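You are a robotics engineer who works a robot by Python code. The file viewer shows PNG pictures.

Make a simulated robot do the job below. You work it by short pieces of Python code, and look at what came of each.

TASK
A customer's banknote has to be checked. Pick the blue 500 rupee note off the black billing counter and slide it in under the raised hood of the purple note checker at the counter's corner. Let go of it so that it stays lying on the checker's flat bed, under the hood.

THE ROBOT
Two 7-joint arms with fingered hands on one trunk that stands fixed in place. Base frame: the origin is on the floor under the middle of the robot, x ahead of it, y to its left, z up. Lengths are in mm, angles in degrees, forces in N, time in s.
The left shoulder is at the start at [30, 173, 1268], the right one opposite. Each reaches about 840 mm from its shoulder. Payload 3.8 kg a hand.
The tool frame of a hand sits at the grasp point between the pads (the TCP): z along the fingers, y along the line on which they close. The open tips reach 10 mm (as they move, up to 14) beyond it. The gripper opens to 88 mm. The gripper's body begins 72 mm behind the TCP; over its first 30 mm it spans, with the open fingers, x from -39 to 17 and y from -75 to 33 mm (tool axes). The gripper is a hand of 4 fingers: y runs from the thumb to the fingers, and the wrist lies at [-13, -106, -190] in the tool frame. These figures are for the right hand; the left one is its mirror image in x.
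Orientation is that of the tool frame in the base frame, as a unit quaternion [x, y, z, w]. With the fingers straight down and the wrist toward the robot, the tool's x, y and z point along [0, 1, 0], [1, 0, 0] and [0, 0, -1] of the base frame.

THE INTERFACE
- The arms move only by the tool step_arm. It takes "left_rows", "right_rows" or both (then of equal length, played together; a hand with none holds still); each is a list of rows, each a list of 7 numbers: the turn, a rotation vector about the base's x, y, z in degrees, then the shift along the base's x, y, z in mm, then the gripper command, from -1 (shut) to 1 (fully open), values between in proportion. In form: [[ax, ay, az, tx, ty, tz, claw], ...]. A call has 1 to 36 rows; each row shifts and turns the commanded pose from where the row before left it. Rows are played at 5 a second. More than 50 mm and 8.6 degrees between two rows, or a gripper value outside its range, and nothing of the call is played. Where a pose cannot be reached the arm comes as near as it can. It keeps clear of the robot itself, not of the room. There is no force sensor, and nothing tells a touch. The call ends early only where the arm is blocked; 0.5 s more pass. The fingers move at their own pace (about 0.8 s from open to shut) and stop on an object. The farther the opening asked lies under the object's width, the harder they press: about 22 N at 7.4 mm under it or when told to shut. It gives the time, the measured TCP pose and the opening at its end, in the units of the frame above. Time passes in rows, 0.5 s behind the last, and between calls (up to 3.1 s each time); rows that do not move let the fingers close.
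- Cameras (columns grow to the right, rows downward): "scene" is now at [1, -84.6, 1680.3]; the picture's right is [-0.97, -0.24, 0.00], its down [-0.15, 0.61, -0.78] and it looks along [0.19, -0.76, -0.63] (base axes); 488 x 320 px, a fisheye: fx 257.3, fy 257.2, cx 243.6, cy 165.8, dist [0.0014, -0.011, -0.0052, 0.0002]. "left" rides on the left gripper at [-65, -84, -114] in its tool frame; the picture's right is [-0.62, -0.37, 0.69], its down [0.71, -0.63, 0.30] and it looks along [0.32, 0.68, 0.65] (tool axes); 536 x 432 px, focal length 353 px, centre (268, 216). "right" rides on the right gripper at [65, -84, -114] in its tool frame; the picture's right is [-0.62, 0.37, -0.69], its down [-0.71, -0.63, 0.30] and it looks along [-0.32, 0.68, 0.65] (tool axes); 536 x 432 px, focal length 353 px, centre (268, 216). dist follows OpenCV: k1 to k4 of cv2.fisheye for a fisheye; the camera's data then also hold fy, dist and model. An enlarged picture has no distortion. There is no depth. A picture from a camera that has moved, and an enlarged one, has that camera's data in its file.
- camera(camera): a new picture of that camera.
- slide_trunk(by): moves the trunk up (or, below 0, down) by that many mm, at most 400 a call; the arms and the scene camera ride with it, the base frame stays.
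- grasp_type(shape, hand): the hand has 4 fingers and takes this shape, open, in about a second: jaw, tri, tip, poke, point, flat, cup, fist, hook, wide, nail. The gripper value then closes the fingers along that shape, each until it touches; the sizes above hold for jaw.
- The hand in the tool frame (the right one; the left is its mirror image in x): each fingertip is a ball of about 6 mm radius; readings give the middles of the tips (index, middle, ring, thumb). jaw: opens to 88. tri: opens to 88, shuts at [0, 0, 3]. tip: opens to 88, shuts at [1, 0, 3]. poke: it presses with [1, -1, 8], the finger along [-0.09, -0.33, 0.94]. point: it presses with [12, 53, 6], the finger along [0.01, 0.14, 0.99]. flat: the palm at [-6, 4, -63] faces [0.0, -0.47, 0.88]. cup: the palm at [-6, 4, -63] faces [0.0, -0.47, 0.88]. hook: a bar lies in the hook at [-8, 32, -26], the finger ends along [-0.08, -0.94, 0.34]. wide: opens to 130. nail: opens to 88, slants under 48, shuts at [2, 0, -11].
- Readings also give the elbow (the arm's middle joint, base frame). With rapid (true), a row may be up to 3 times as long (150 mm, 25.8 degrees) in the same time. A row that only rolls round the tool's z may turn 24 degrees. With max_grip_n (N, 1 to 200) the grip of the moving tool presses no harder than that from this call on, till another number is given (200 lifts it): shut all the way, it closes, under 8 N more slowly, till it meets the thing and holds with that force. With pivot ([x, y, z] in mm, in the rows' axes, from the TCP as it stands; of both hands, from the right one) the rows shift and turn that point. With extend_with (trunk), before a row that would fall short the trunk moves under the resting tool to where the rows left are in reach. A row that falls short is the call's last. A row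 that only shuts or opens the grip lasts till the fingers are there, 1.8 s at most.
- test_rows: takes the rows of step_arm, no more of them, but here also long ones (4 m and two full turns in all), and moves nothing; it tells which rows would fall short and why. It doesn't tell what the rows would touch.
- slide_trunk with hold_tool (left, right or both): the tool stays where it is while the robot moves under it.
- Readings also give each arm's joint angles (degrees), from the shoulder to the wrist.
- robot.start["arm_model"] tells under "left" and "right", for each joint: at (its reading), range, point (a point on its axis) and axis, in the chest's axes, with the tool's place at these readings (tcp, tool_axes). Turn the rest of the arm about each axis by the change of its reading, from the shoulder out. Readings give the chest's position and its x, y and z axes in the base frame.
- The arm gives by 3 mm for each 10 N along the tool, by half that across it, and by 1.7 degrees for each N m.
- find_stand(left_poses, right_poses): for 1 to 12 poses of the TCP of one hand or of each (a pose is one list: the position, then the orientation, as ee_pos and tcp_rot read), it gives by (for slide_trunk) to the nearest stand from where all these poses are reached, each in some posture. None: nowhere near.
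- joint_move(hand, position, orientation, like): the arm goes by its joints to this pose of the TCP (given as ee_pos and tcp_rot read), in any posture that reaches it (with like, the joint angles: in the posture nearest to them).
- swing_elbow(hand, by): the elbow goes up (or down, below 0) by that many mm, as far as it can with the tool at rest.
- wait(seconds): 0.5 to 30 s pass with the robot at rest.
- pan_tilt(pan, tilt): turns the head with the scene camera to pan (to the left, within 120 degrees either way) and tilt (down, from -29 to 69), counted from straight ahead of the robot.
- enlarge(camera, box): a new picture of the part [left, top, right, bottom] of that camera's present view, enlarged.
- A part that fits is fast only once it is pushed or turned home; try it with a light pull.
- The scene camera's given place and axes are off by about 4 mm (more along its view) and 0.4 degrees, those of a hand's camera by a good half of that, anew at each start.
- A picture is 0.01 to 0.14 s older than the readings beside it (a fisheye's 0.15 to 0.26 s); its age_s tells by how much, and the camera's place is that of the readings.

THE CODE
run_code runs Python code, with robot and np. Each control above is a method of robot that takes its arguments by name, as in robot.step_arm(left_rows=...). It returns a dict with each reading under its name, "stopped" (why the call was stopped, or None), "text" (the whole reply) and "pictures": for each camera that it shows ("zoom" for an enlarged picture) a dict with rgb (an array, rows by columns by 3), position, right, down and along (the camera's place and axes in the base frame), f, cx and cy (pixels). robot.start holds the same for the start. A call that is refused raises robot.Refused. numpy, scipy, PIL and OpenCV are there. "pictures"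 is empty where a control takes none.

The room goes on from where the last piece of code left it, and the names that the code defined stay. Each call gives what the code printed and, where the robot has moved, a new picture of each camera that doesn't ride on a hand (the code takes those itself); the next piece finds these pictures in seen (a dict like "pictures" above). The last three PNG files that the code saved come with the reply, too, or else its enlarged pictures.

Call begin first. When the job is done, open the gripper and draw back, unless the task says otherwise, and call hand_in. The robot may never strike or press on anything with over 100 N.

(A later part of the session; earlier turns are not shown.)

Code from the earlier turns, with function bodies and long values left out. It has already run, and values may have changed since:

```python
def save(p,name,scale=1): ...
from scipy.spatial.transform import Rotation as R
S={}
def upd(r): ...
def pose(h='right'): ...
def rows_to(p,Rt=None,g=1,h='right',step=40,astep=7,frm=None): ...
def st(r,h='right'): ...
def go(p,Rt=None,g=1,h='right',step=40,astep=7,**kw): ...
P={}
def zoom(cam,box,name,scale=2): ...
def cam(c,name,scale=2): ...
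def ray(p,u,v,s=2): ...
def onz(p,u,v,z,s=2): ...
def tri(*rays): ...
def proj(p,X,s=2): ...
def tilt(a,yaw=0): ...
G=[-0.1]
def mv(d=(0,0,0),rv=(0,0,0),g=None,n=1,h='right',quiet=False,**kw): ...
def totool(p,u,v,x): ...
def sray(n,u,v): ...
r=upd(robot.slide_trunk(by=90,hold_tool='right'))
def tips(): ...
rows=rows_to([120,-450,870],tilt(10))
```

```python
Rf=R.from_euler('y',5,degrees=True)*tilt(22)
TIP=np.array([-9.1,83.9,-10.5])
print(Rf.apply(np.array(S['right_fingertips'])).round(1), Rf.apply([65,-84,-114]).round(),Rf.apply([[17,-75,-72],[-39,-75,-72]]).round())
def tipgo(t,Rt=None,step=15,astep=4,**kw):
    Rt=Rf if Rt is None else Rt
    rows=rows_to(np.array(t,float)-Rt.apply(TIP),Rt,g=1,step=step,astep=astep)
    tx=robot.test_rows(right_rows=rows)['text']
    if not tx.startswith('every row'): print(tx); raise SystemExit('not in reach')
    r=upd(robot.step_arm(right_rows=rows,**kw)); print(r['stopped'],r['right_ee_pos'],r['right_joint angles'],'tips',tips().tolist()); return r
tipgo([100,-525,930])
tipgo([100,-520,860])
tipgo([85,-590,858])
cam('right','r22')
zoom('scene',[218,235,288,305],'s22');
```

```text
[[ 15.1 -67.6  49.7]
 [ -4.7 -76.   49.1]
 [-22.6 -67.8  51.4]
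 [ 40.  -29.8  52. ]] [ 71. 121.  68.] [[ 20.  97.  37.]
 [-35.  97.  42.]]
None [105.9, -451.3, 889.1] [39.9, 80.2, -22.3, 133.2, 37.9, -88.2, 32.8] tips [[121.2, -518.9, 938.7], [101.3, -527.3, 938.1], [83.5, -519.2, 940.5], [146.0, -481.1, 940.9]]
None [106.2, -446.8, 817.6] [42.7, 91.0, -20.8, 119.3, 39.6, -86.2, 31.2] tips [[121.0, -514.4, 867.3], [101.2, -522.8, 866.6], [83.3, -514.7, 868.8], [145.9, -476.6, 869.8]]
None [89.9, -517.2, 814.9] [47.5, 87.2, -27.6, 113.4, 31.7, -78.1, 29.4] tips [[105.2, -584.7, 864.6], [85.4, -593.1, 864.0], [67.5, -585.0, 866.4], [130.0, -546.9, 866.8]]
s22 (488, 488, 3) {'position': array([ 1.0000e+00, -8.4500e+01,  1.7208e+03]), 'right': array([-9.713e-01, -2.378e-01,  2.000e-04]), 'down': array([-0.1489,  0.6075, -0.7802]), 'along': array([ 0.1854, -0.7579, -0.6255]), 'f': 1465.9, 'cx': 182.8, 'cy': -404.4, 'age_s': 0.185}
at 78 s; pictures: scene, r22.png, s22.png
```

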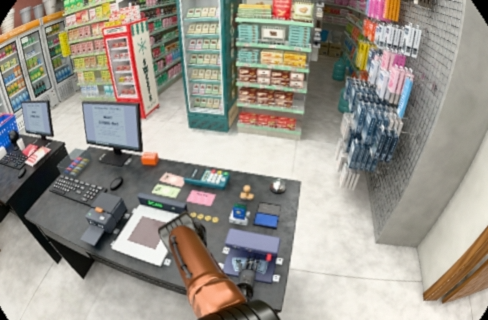

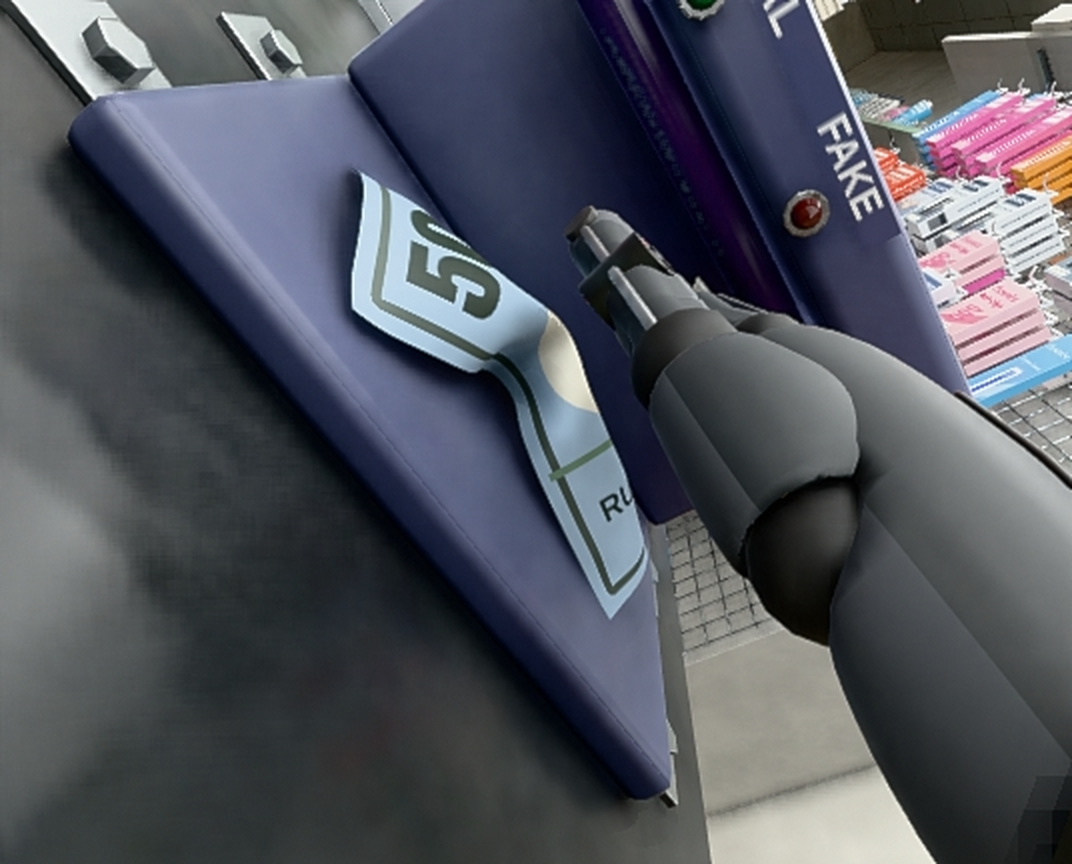

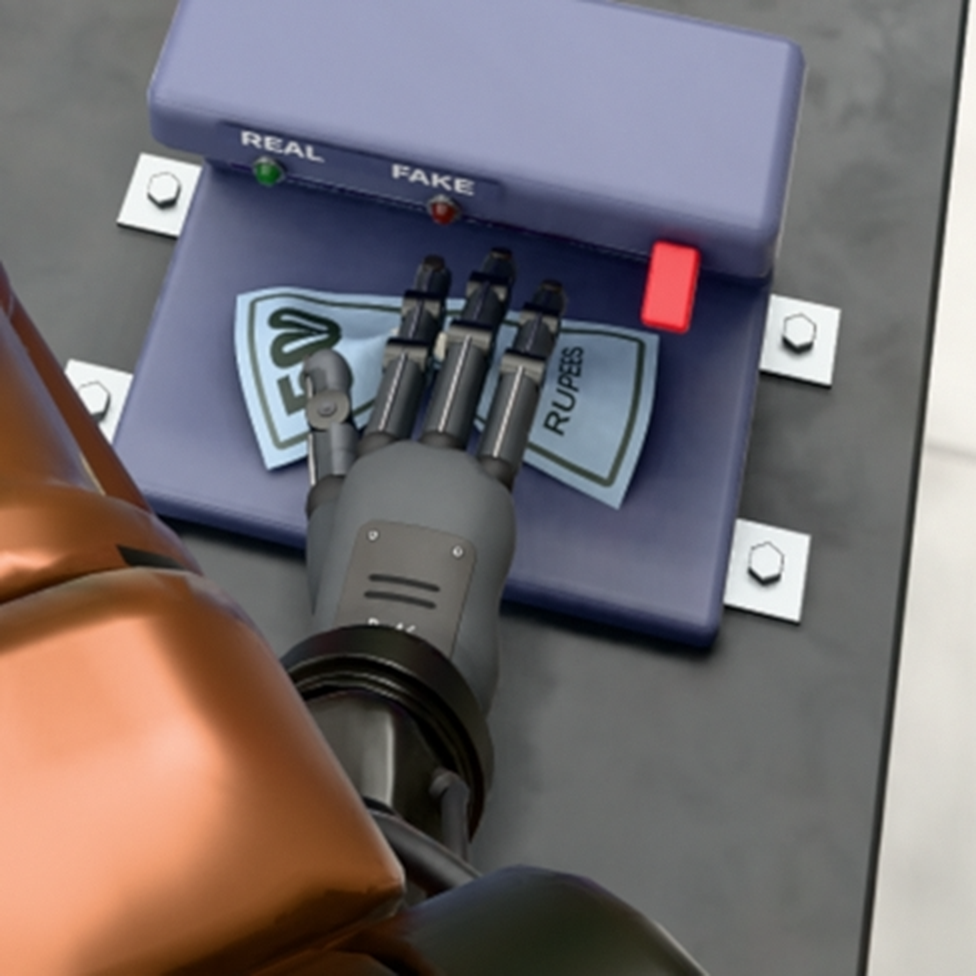

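```python
TIP=np.array(S['right_fingertips'][1]); print(S['right_fingertips'])
Rf=R.from_euler('y',3,degrees=True)*tilt(18)
print(Rf.apply(np.array(S['right_fingertips'])).round(1))
tipgo([62,-598,850],step=10)
tipgo([62,-598,832],step=4)
cam('right','r23')
tipgo([62,-597,824],step=3)
print(S['right_fingertips'])
cam('right','r24')
zoom('scene',[218,235,288,305],'s24');
```

```text
[[10.7, 81.7, -21.8], [-9.0, 88.6, -16.5], [-27.0, 81.3, -20.3], [35.3, 48.3, -40.1]]
[[ 13.1 -71.   45.4]
 [ -6.7 -79.2  43.5]
 [-24.6 -71.   45.8]
 [ 38.  -33.5  51.1]]
None [66.9, -519.0, 807.5] [51.0, 87.0, -29.6, 113.5, 24.7, -76.5, 33.3] tips [[80.1, -589.9, 852.9], [60.2, -598.1, 851.1], [42.3, -590.0, 853.4], [105.0, -552.5, 858.6]]
None [69.8, -518.8, 789.5] [51.8, 89.7, -28.9, 109.4, 25.9, -75.4, 32.2] tips [[83.2, -589.5, 835.2], [63.4, -597.7, 833.4], [45.5, -589.6, 835.8], [108.1, -552.0, 840.6]]
None [70.2, -516.8, 780.5] [52.4, 90.8, -28.7, 107.7, 25.5, -74.8, 32.3] tips [[82.2, -588.1, 824.6], [63.2, -596.2, 823.4], [45.3, -588.1, 825.7], [107.1, -550.4, 831.5]]
[[10.0, 81.4, -21.0], [-9.0, 88.6, -16.5], [-27.0, 81.3, -20.3], [34.4, 47.9, -40.1]]
s24 (488, 488, 3) {'position': array([ 1.1000e+00, -8.4400e+01,  1.7208e+03]), 'right': array([-9.713e-01, -2.378e-01,  2.000e-04]), 'down': array([-0.1489,  0.6075, -0.7802]), 'along': array([ 0.1854, -0.7579, -0.6255]), 'f': 1465.9, 'cx': 182.8, 'cy': -404.4, 'age_s': 0.185}
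at 82 s; pictures: scene, r23.png, r24.png, s24.png
```

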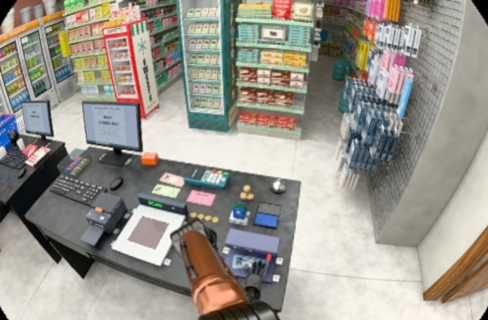

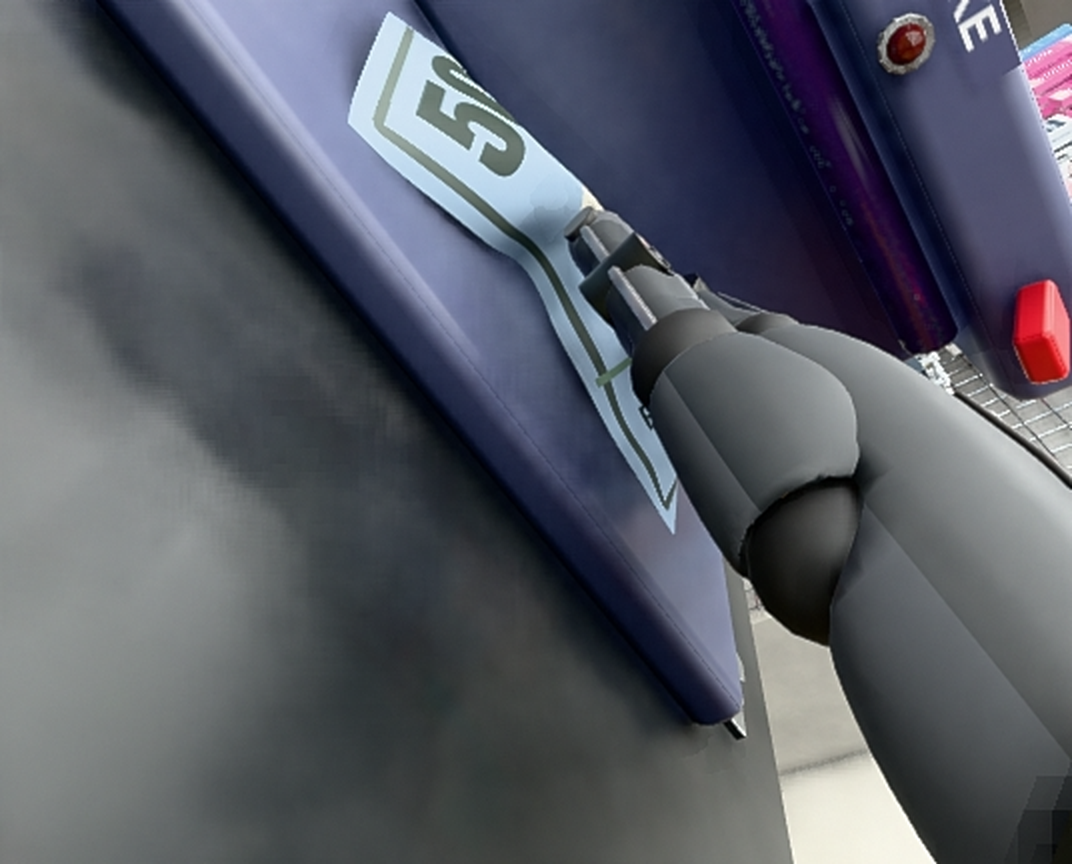

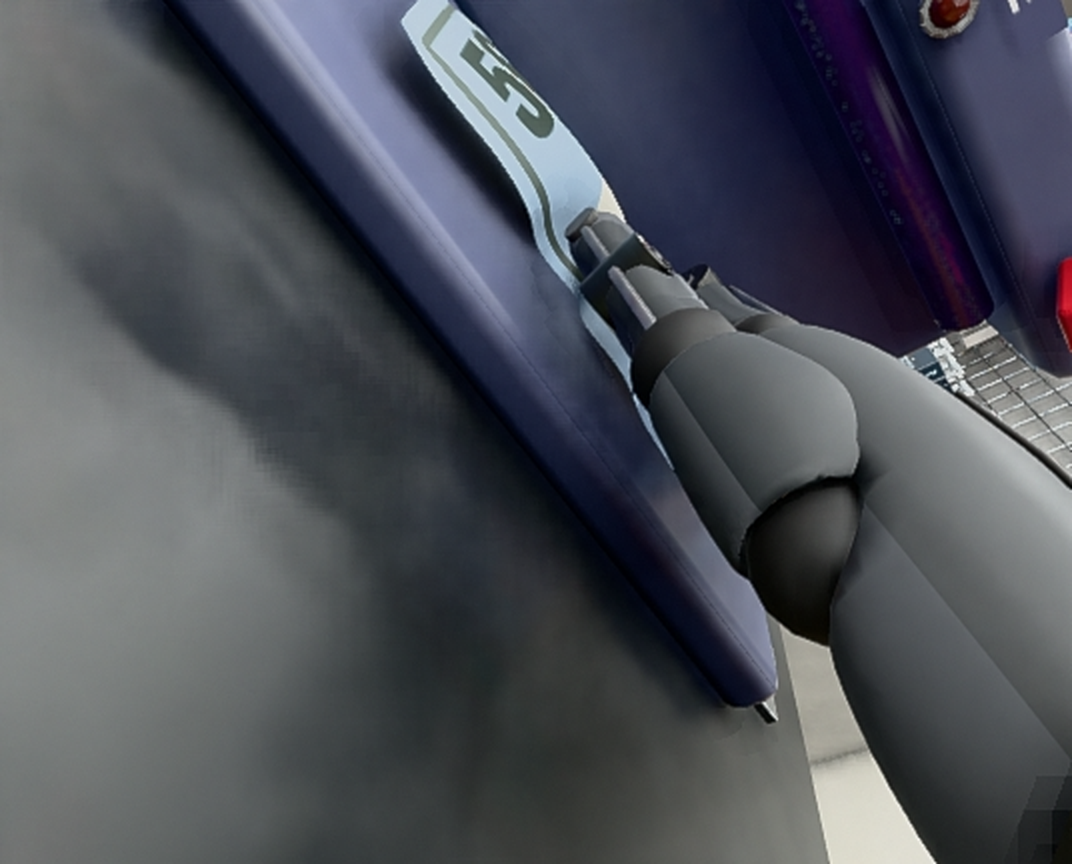

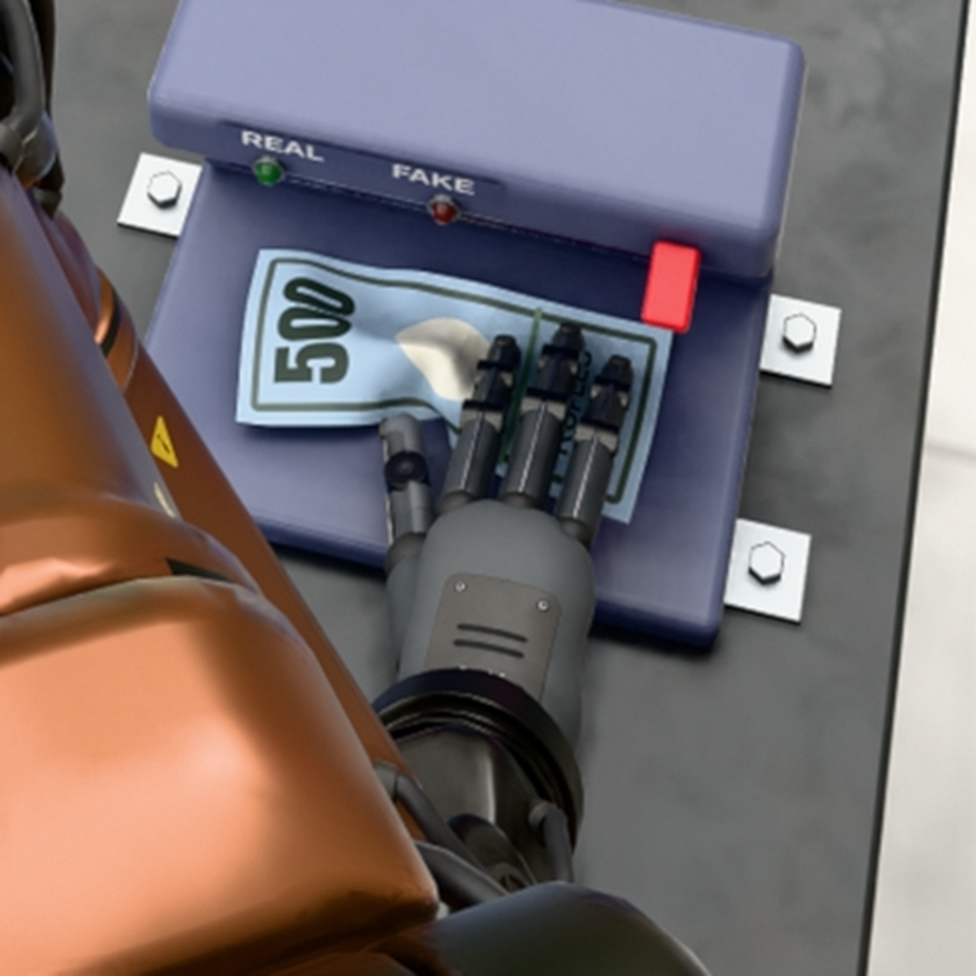

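```python
def pat(x,y,z=823,up=848):
    t=tips()[1]
    if t[2]<up-3: tipgo([t[0],t[1],up],step=8)
    tipgo([x,y,up],step=12)
    tipgo([x,y,z],step=4)
    mv(n=2,g=1,quiet=True); print('   pressed',tips().tolist(),S['right_fingertips'])
pat(88,-598)
zoom('scene',[218,235,288,305],'s25')
pat(112,-596)
zoom('scene',[218,235,288,305],'s26')
tipgo([100,-585,855],step=8)
cam('right','r26');
```

```text
None [68.6, -517.1, 802.3] [51.3, 87.7, -29.6, 112.8, 24.2, -76.6, 33.6] tips [[81.1, -587.9, 847.0], [62.0, -596.2, 845.8], [44.1, -588.2, 848.0], [105.6, -550.0, 853.6]]
None [94.6, -519.3, 805.3] [48.4, 86.0, -27.9, 112.3, 27.5, -74.1, 30.7] tips [[107.5, -590.1, 849.9], [88.5, -598.4, 848.9], [70.6, -590.4, 851.3], [132.2, -552.2, 856.2]]
None [95.2, -518.8, 780.3] [49.9, 89.7, -27.1, 106.7, 28.6, -72.7, 30.0] tips [[106.4, -590.3, 825.0], [87.8, -597.9, 823.7], [70.0, -589.7, 825.9], [131.9, -552.2, 831.5]]
   pressed [[106.9, -589.7, 826.1], [87.8, -597.9, 823.8], [70.0, -589.7, 826.0], [131.9, -552.2, 831.6]] [[9.9, 81.6, -22.1], [-9.0, 88.6, -16.5], [-27.0, 81.3, -20.3], [34.4, 47.9, -40.1]]
s25 (488, 488, 3) {'position': array([ 1.0000e+00, -8.4400e+01,  1.7208e+03]), 'right': array([-9.713e-01, -2.378e-01,  2.000e-04]), 'down': array([-0.1489,  0.6075, -0.7802]), 'along': array([ 0.1854, -0.7579, -0.6255]), 'f': 1465.9, 'cx': 182.8, 'cy': -404.4, 'age_s': 0.161}
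None [94.3, -519.6, 803.8] [48.5, 86.2, -27.7, 112.0, 28.1, -73.8, 30.7] tips [[106.4, -590.3, 849.7], [87.3, -598.6, 847.6], [69.5, -590.4, 849.9], [131.4, -552.8, 854.8]]
None [118.9, -515.4, 805.6] [46.2, 84.9, -26.3, 111.7, 29.8, -71.9, 28.7] tips [[131.3, -586.5, 850.8], [112.3, -594.9, 848.5], [94.4, -586.8, 850.9], [156.1, -548.9, 856.4]]
None [119.6, -516.9, 778.8] [47.5, 89.4, -25.7, 105.6, 31.4, -71.3, 27.6] tips [[132.1, -587.4, 824.8], [113.0, -595.8, 822.7], [95.1, -588.5, 826.0], [156.8, -549.7, 830.0]]
   pressed [[132.5, -587.3, 825.1], [113.5, -595.8, 823.1], [95.5, -588.5, 826.4], [157.1, -549.5, 830.3]] [[9.9, 81.6, -22.1], [-9.0, 88.6, -16.5], [-27.1, 82.3, -21.1], [34.4, 47.9, -40.1]]
s26 (488, 488, 3) {'position': array([ 1.0000e+00, -8.4400e+01,  1.7208e+03]), 'right': array([-9.713e-01, -2.378e-01,  2.000e-04]), 'down': array([-0.1489,  0.6075, -0.7802]), 'along': array([ 0.1854, -0.7579, -0.6255]), 'f': 1465.9, 'cx': 182.8, 'cy': -404.4, 'age_s': 0.157}
None [106.4, -506.8, 811.4] [46.5, 85.3, -26.5, 114.4, 29.6, -74.5, 30.6] tips [[118.3, -577.8, 856.8], [99.2, -586.0, 854.7], [81.3, -578.5, 858.1], [143.4, -540.3, 862.3]]
at 92 s; pictures: scene, s25.png, s26.png, r26.png
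```

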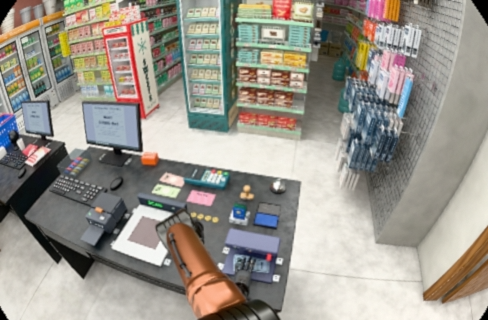

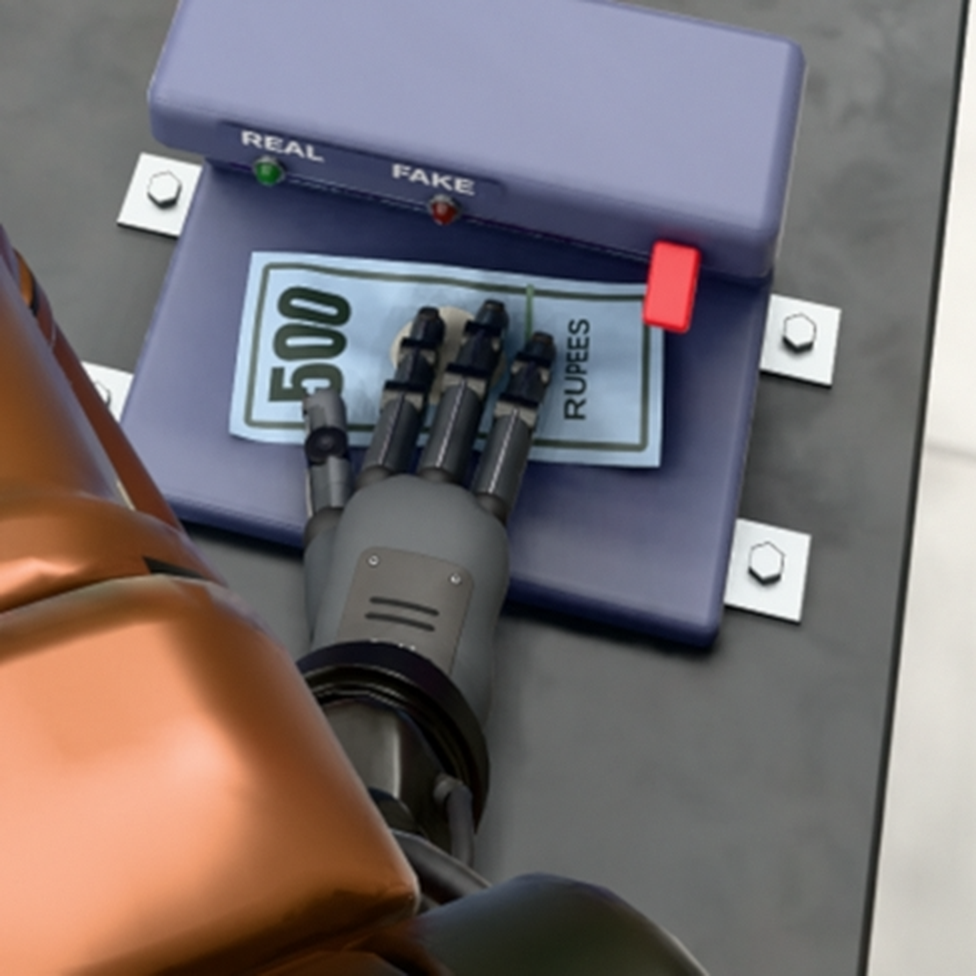

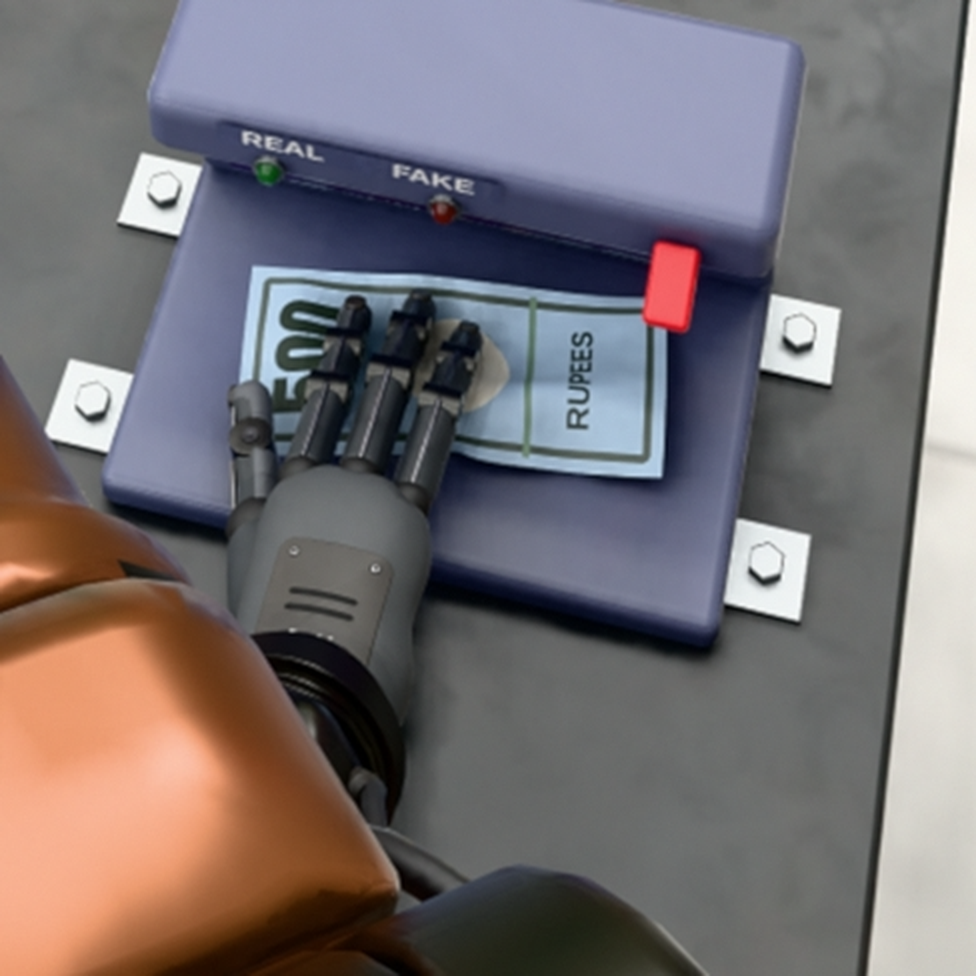

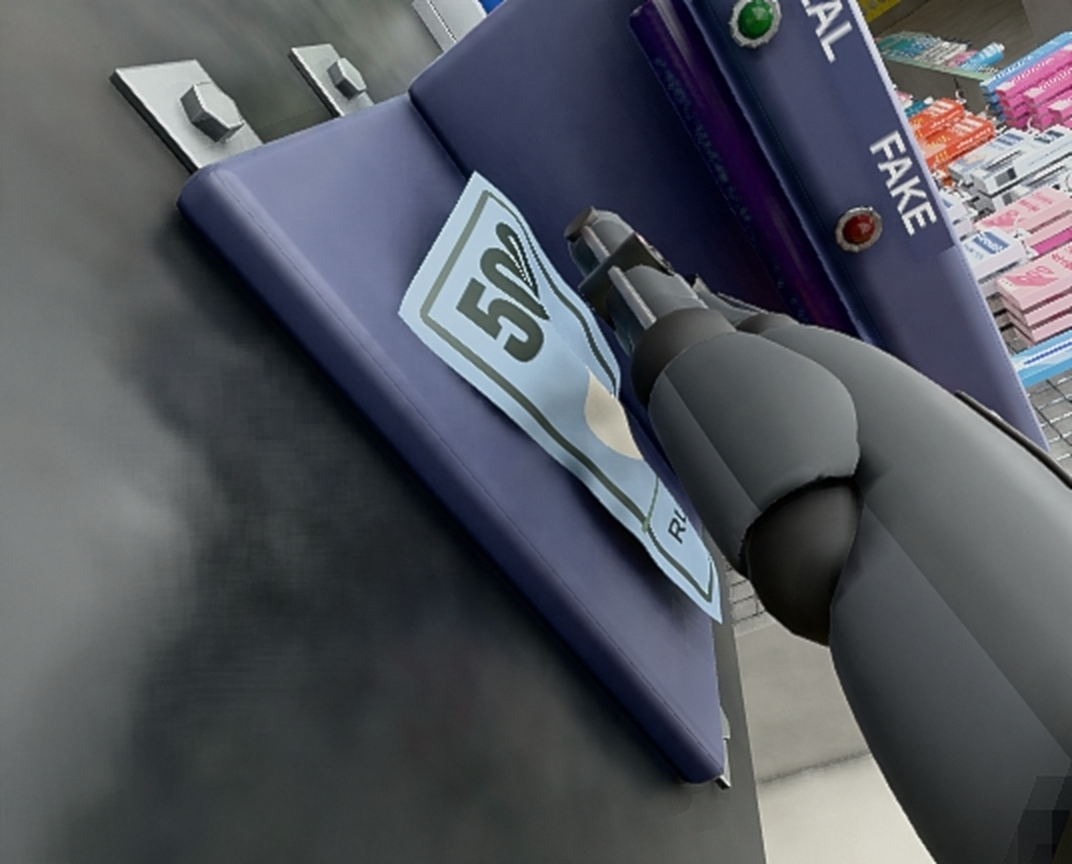

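```python
tipgo([90,-520,865],step=15)
cam('right','r27')
zoom('scene',[218,235,288,305],'s27');
```

```text
None [97.9, -439.6, 821.0] [43.8, 89.3, -22.1, 122.8, 34.3, -85.1, 34.4] tips [[110.5, -510.6, 866.3], [91.5, -519.0, 864.1], [73.5, -511.7, 867.5], [135.2, -472.9, 871.9]]
s27 (488, 488, 3) {'position': array([ 1.1000e+00, -8.4300e+01,  1.7208e+03]), 'right': array([-9.713e-01, -2.378e-01,  2.000e-04]), 'down': array([-0.1489,  0.6074, -0.7803]), 'along': array([ 0.1854, -0.758 , -0.6254]), 'f': 1465.9, 'cx': 182.8, 'cy': -404.4, 'age_s': 0.155}
at 93 s; pictures: scene, r27.png, s27.png
```

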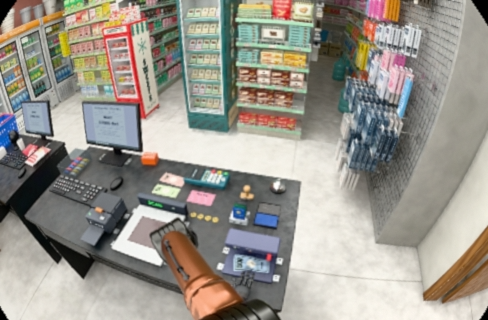

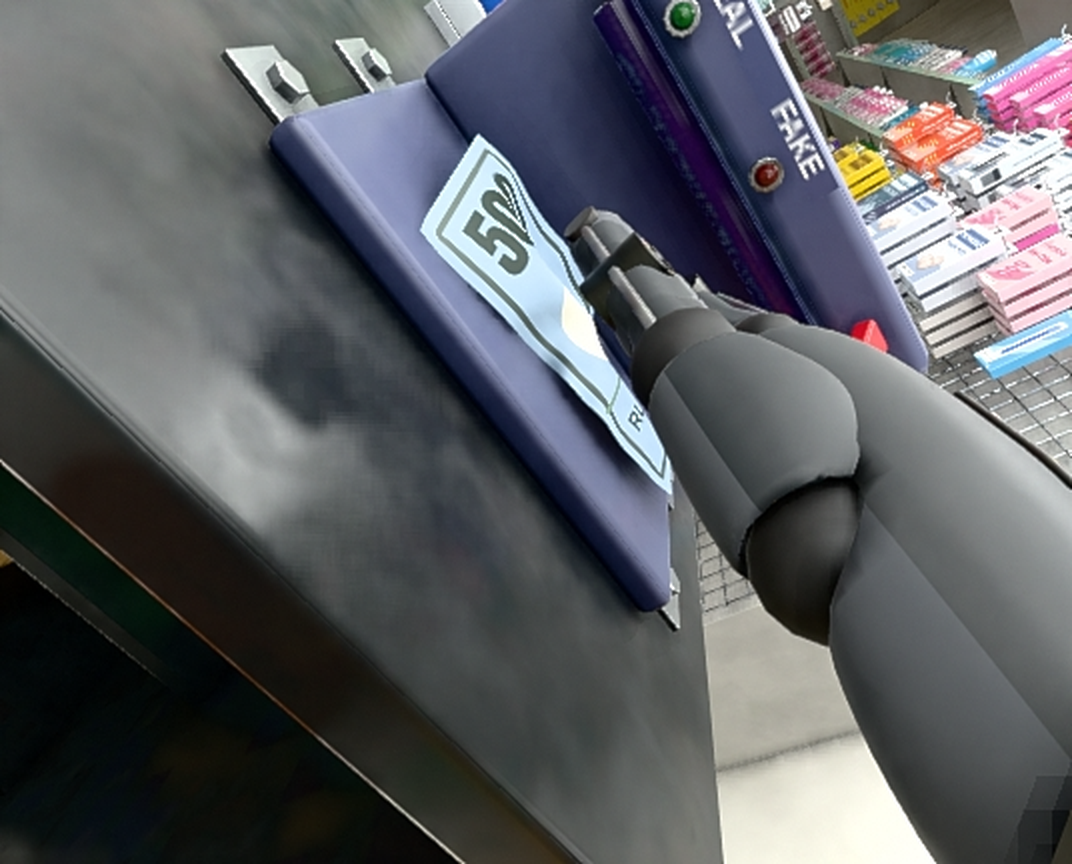

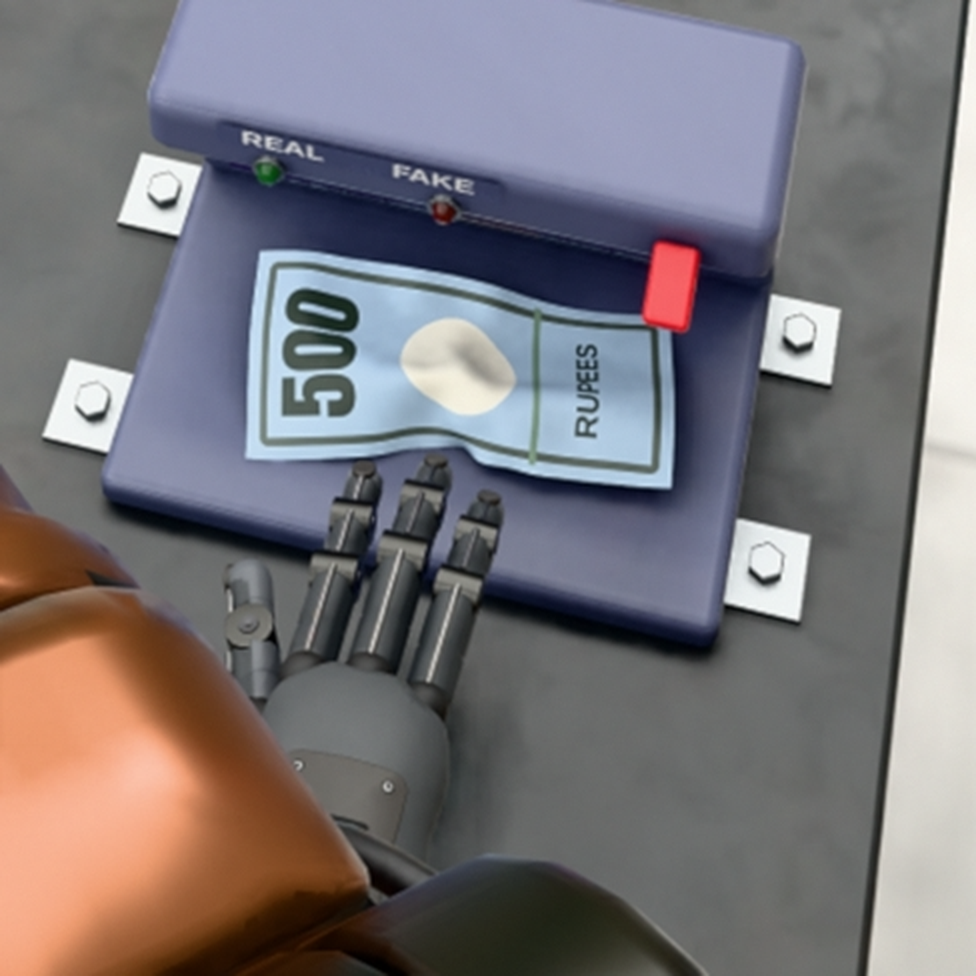

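```python
print('lamp',tri(sray('s27',443,210),ray(P['r27'],765,175),ray(P['r26'],858,229)))
print('farL',tri(sray('s27',259,251),ray(P['r27'],477,134),ray(P['r26'],475,172)))
print('nearL',tri(sray('s27',246,457),ray(P['r27'],421,230),ray(P['r26'],399,313)))
print('nearR',tri(sray('s27',672,489),ray(P['r27'],670,494),ray(P['r26'],721,623)))
print('green near',tri(sray('s27',534,463),ray(P['r27'],607,416),ray(P['r26'],643,533)))
def sz(n,u,v,z):
    o,d=sray(n,u,v); return (o+d*(z-o[2])/d[2]).round(1)
for uv in [(676,326),(538,303),(450,275)]: print('far',sz('s27',*uv,820))
print('bed',sz('s27',103,487,816),sz('s27',716,628,816),sz('s27',205,165,818))
print('bedBL',tri(ray(P['r27'],426,78),ray(P['r26'],409,93),ray(P['r12'],560,352),ray(P['r20'],58,178)))
```

```text
lamp (array([ 104.9, -578.3,  909.6]), [0.1, 1.0, 1.0])
farL (array([ 170.7, -596.1,  832.3]), [0.3, 1.1, 1.4])
nearL (array([ 158.2, -532.8,  818.1]), [0.1, 0.7, 0.8])
nearR (array([  24.2, -552.2,  826. ]), [1.7, 1.5, 0.5])
green near (array([  67.7, -549.7,  825.1]), [0.6, 0.9, 0.6])
far [  30.7 -609.9  820. ]
far [  77.1 -607.2  820. ]
far [ 108.  -610.2  820. ]
bed [ 200.4 -513.4  816. ] [   3.  -515.6  816. ] [ 200.9 -632.2  818. ]
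bedBL (array([ 200.3, -633.4,  817.8]), [1.2, 0.6, 0.4, 0.7])
at 93 s; pictures: none, as the robot has not moved
```

```python
Rf0=Rf
Rf=R.from_euler('z',7,degrees=True)*Rf0
pat(100,-560,z=821.5)
pat(122,-578,z=821.5)
pat(95,-579,z=821)
cam('right','r28')
zoom('scene',[218,235,288,305],'s28');
```

```text
None [95.4, -481.6, 806.4] [45.8, 91.0, -28.9, 116.3, 25.5, -82.5, 33.6] tips [[116.4, -550.3, 852.1], [98.5, -561.0, 849.9], [79.8, -555.8, 853.3], [136.4, -509.9, 857.4]]
None [97.6, -481.7, 777.0] [47.3, 94.9, -28.1, 110.1, 26.4, -81.2, 32.7] tips [[117.8, -550.3, 823.1], [99.9, -560.9, 820.8], [81.2, -555.7, 824.0], [137.9, -510.0, 828.6]]
   pressed [[117.8, -550.3, 822.9], [99.9, -560.9, 820.6], [81.2, -555.7, 823.8], [137.9, -510.0, 828.4]] [[9.9, 81.6, -22.1], [-9.0, 88.6, -16.5], [-27.1, 82.3, -21.1], [34.4, 47.9, -40.1]]
None [97.1, -480.0, 804.1] [45.7, 90.8, -28.8, 116.5, 25.4, -82.1, 33.5] tips [[118.2, -549.1, 849.2], [100.0, -560.8, 846.6], [81.6, -554.6, 850.5], [138.2, -508.7, 854.8]]
None [118.8, -500.2, 805.5] [44.3, 88.6, -28.8, 113.8, 26.1, -77.7, 31.2] tips [[139.6, -568.8, 851.3], [121.5, -580.6, 848.8], [103.0, -574.3, 852.6], [159.7, -528.5, 856.6]]
None [117.6, -497.3, 778.4] [45.8, 92.6, -28.0, 108.1, 27.4, -76.6, 30.0] tips [[138.4, -565.8, 824.4], [120.5, -576.4, 822.8], [101.8, -571.3, 825.6], [158.5, -525.5, 829.6]]
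   pressed [[138.3, -565.8, 824.3], [120.4, -576.4, 822.7], [101.7, -571.3, 825.6], [158.4, -525.5, 829.6]] [[9.9, 81.6, -22.1], [-9.1, 88.7, -17.0], [-27.1, 82.3, -21.1], [34.4, 47.9, -40.1]]
None [119.4, -498.0, 804.0] [44.4, 88.9, -28.6, 113.6, 26.3, -77.9, 31.2] tips [[140.2, -566.6, 849.8], [122.3, -577.2, 848.2], [103.6, -572.1, 851.1], [160.3, -526.3, 855.1]]
None [90.5, -498.6, 803.5] [47.3, 90.4, -31.0, 114.6, 22.5, -80.9, 34.3] tips [[111.5, -567.2, 849.3], [93.6, -577.9, 847.5], [74.9, -572.9, 850.3], [131.3, -526.7, 854.8]]
None [91.7, -499.0, 778.7] [48.4, 93.6, -29.9, 108.7, 24.6, -78.6, 32.2] tips [[112.8, -567.7, 824.3], [94.2, -580.2, 823.4], [76.2, -573.2, 825.7], [132.8, -527.3, 829.6]]
   pressed [[113.0, -567.7, 824.4], [95.4, -578.6, 822.1], [76.4, -573.2, 825.8], [133.0, -527.3, 829.7]] [[9.9, 81.6, -22.1], [-8.7, 88.8, -16.2], [-27.1, 82.3, -21.1], [34.4, 47.9, -40.1]]
s28 (488, 488, 3) {'position': array([ 1.0000e+00, -8.4400e+01,  1.7208e+03]), 'right': array([-9.713e-01, -2.378e-01,  2.000e-04]), 'down': array([-0.1489,  0.6075, -0.7803]), 'along': array([ 0.1854, -0.7579, -0.6255]), 'f': 1465.9, 'cx': 182.8, 'cy': -404.4, 'age_s': 0.176}
at 106 s; pictures: scene, r28.png, s28.png
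```

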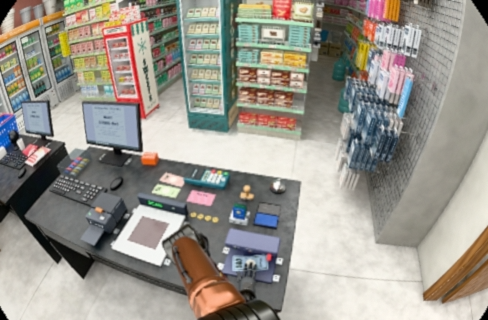

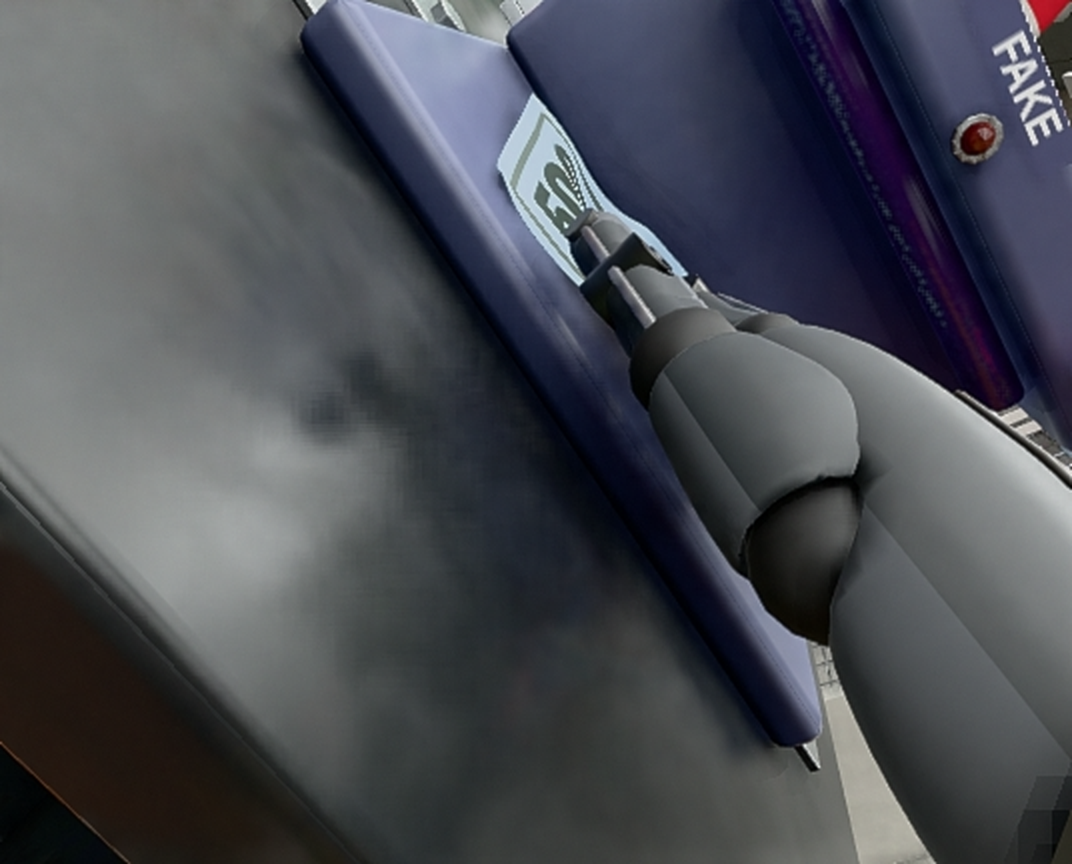

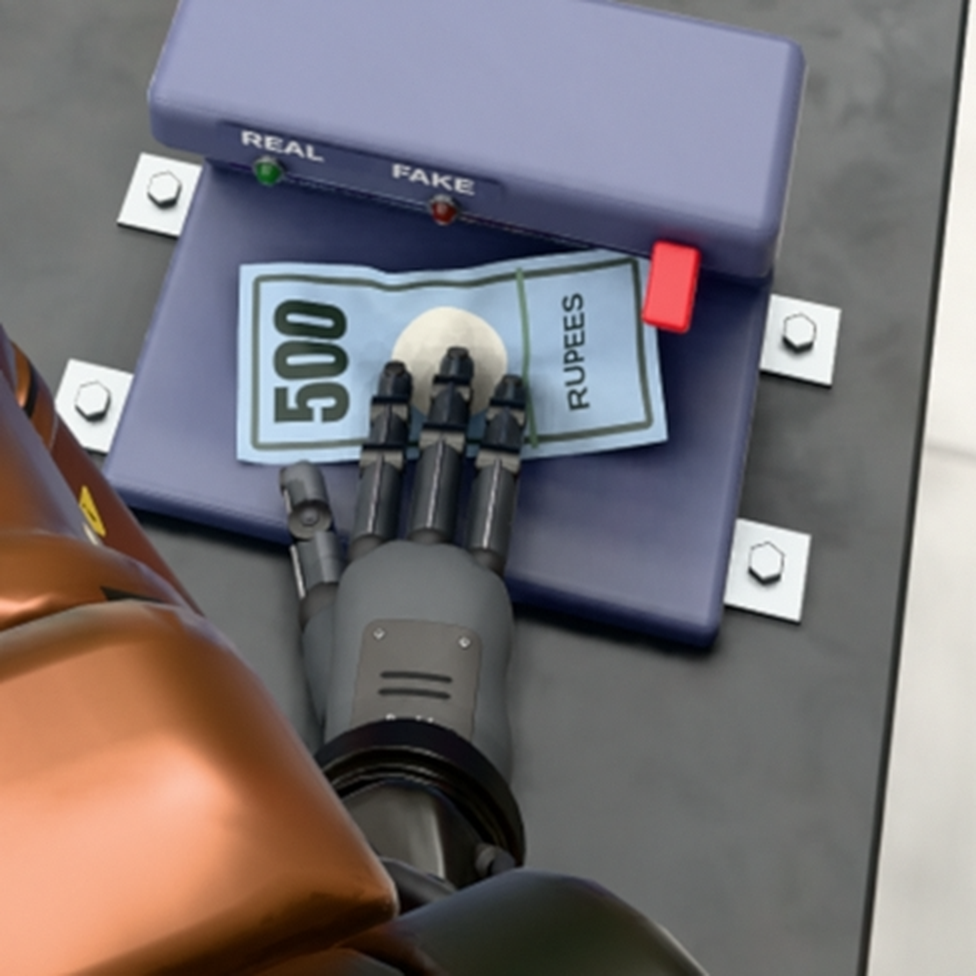

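```python
c4=np.array([sz('s28',*uv,820) for uv in [(240,265),(238,461),(667,439),(645,246)]]); print(c4,c4.mean(0))
d=c4[1]-c4[2]; print('angle',np.degrees(np.arctan2(d[1],d[0])))
mv((0,0,-2),g=1); print(tips())
piv=(tips()[1]-pose()[0]).tolist()
mv((2,-6,0),rv=(0,0,-13),n=10,pivot=piv); print(tips())
zoom('scene',[218,235,288,305],'s29');
```

```text
[[ 178.  -596.7  820. ]
 [ 160.  -530.   820. ]
 [  27.2 -570.1  820. ]
 [  45.5 -636.5  820. ]] [ 102.675 -583.325  820.   ]
angle 16.802101975278745
None [91.4, -499.4, 775.8] [0.985, 0.065, -0.018, 0.159] 0.0 [[9.9, 81.6, -22.1], [-8.7, 88.8, -16.2], [-27.1, 82.3, -21.1], [34.4, 47.9, -40.1]]
[[ 112.5 -568.   821.6]
 [  94.9 -578.9  819.3]
 [  75.9 -573.5  822.9]
 [ 132.5 -527.6  826.8]]
None [112.5, -507.6, 776.0] [0.986, -0.047, -0.036, 0.155] 0.0 [[9.9, 81.6, -22.1], [-8.9, 90.3, -17.0], [-27.1, 82.3, -21.1], [34.4, 47.9, -40.1]]
[[ 117.6 -579.3  821.6]
 [  97.8 -587.1  820.6]
 [  80.7 -576.4  823. ]
 [ 146.2 -544.4  826.9]]
s29 (488, 488, 3) {'position': array([ 1.0000e+00, -8.4400e+01,  1.7208e+03]), 'right': array([-9.713e-01, -2.378e-01,  2.000e-04]), 'down': array([-0.1489,  0.6075, -0.7802]), 'along': array([ 0.1854, -0.7579, -0.6255]), 'f': 1465.9, 'cx': 182.8, 'cy': -404.4, 'age_s': 0.177}
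at 109 s; pictures: scene, s29.png
```

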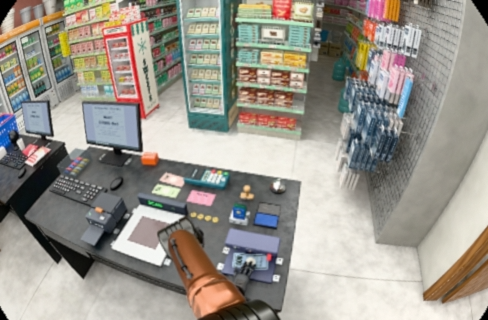

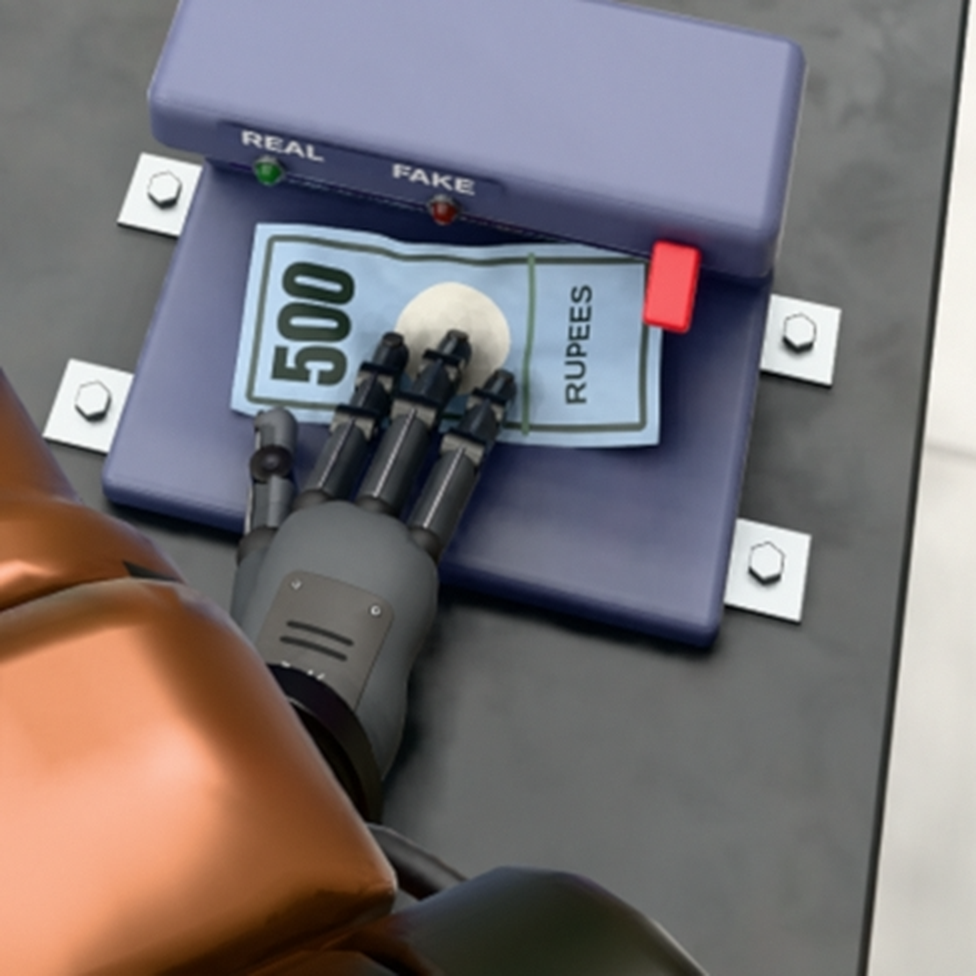

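```python
c4=np.array([sz('s29',*uv,819) for uv in [(257,224),(231,409),(658,444)]]); print(c4)
d=c4[1]-c4[2]; print('angle',np.degrees(np.arctan2(d[1],d[0])))
piv=(tips()[1]-pose()[0]).tolist()
mv((0,-6,0),rv=(0,0,-8),n=8,pivot=piv); print(tips())
zoom('scene',[218,235,288,305],'s30');cam('right','r30');
```

```text
[[ 176.7 -613.6  819. ]
 [ 167.1 -546.9  819. ]
 [  29.8 -568.3  819. ]]
angle 8.859016964913913
None [123.2, -516.6, 776.6] [0.98, -0.118, -0.045, 0.151] 0.0 [[9.9, 81.6, -22.1], [-8.9, 90.3, -17.0], [-27.1, 82.3, -21.1], [34.4, 47.9, -40.1]]
[[ 117.7 -588.3  822.1]
 [  97.  -593.2  820.9]
 [  81.6 -580.2  823.3]
 [ 151.  -558.   827.6]]
s30 (488, 488, 3) {'position': array([ 9.0000e-01, -8.4200e+01,  1.7208e+03]), 'right': array([-9.713e-01, -2.377e-01,  2.000e-04]), 'down': array([-0.1488,  0.6074, -0.7803]), 'along': array([ 0.1854, -0.758 , -0.6254]), 'f': 1465.9, 'cx': 182.8, 'cy': -404.4, 'age_s': 0.182}
at 111 s; pictures: scene, s30.png, r30.png
```

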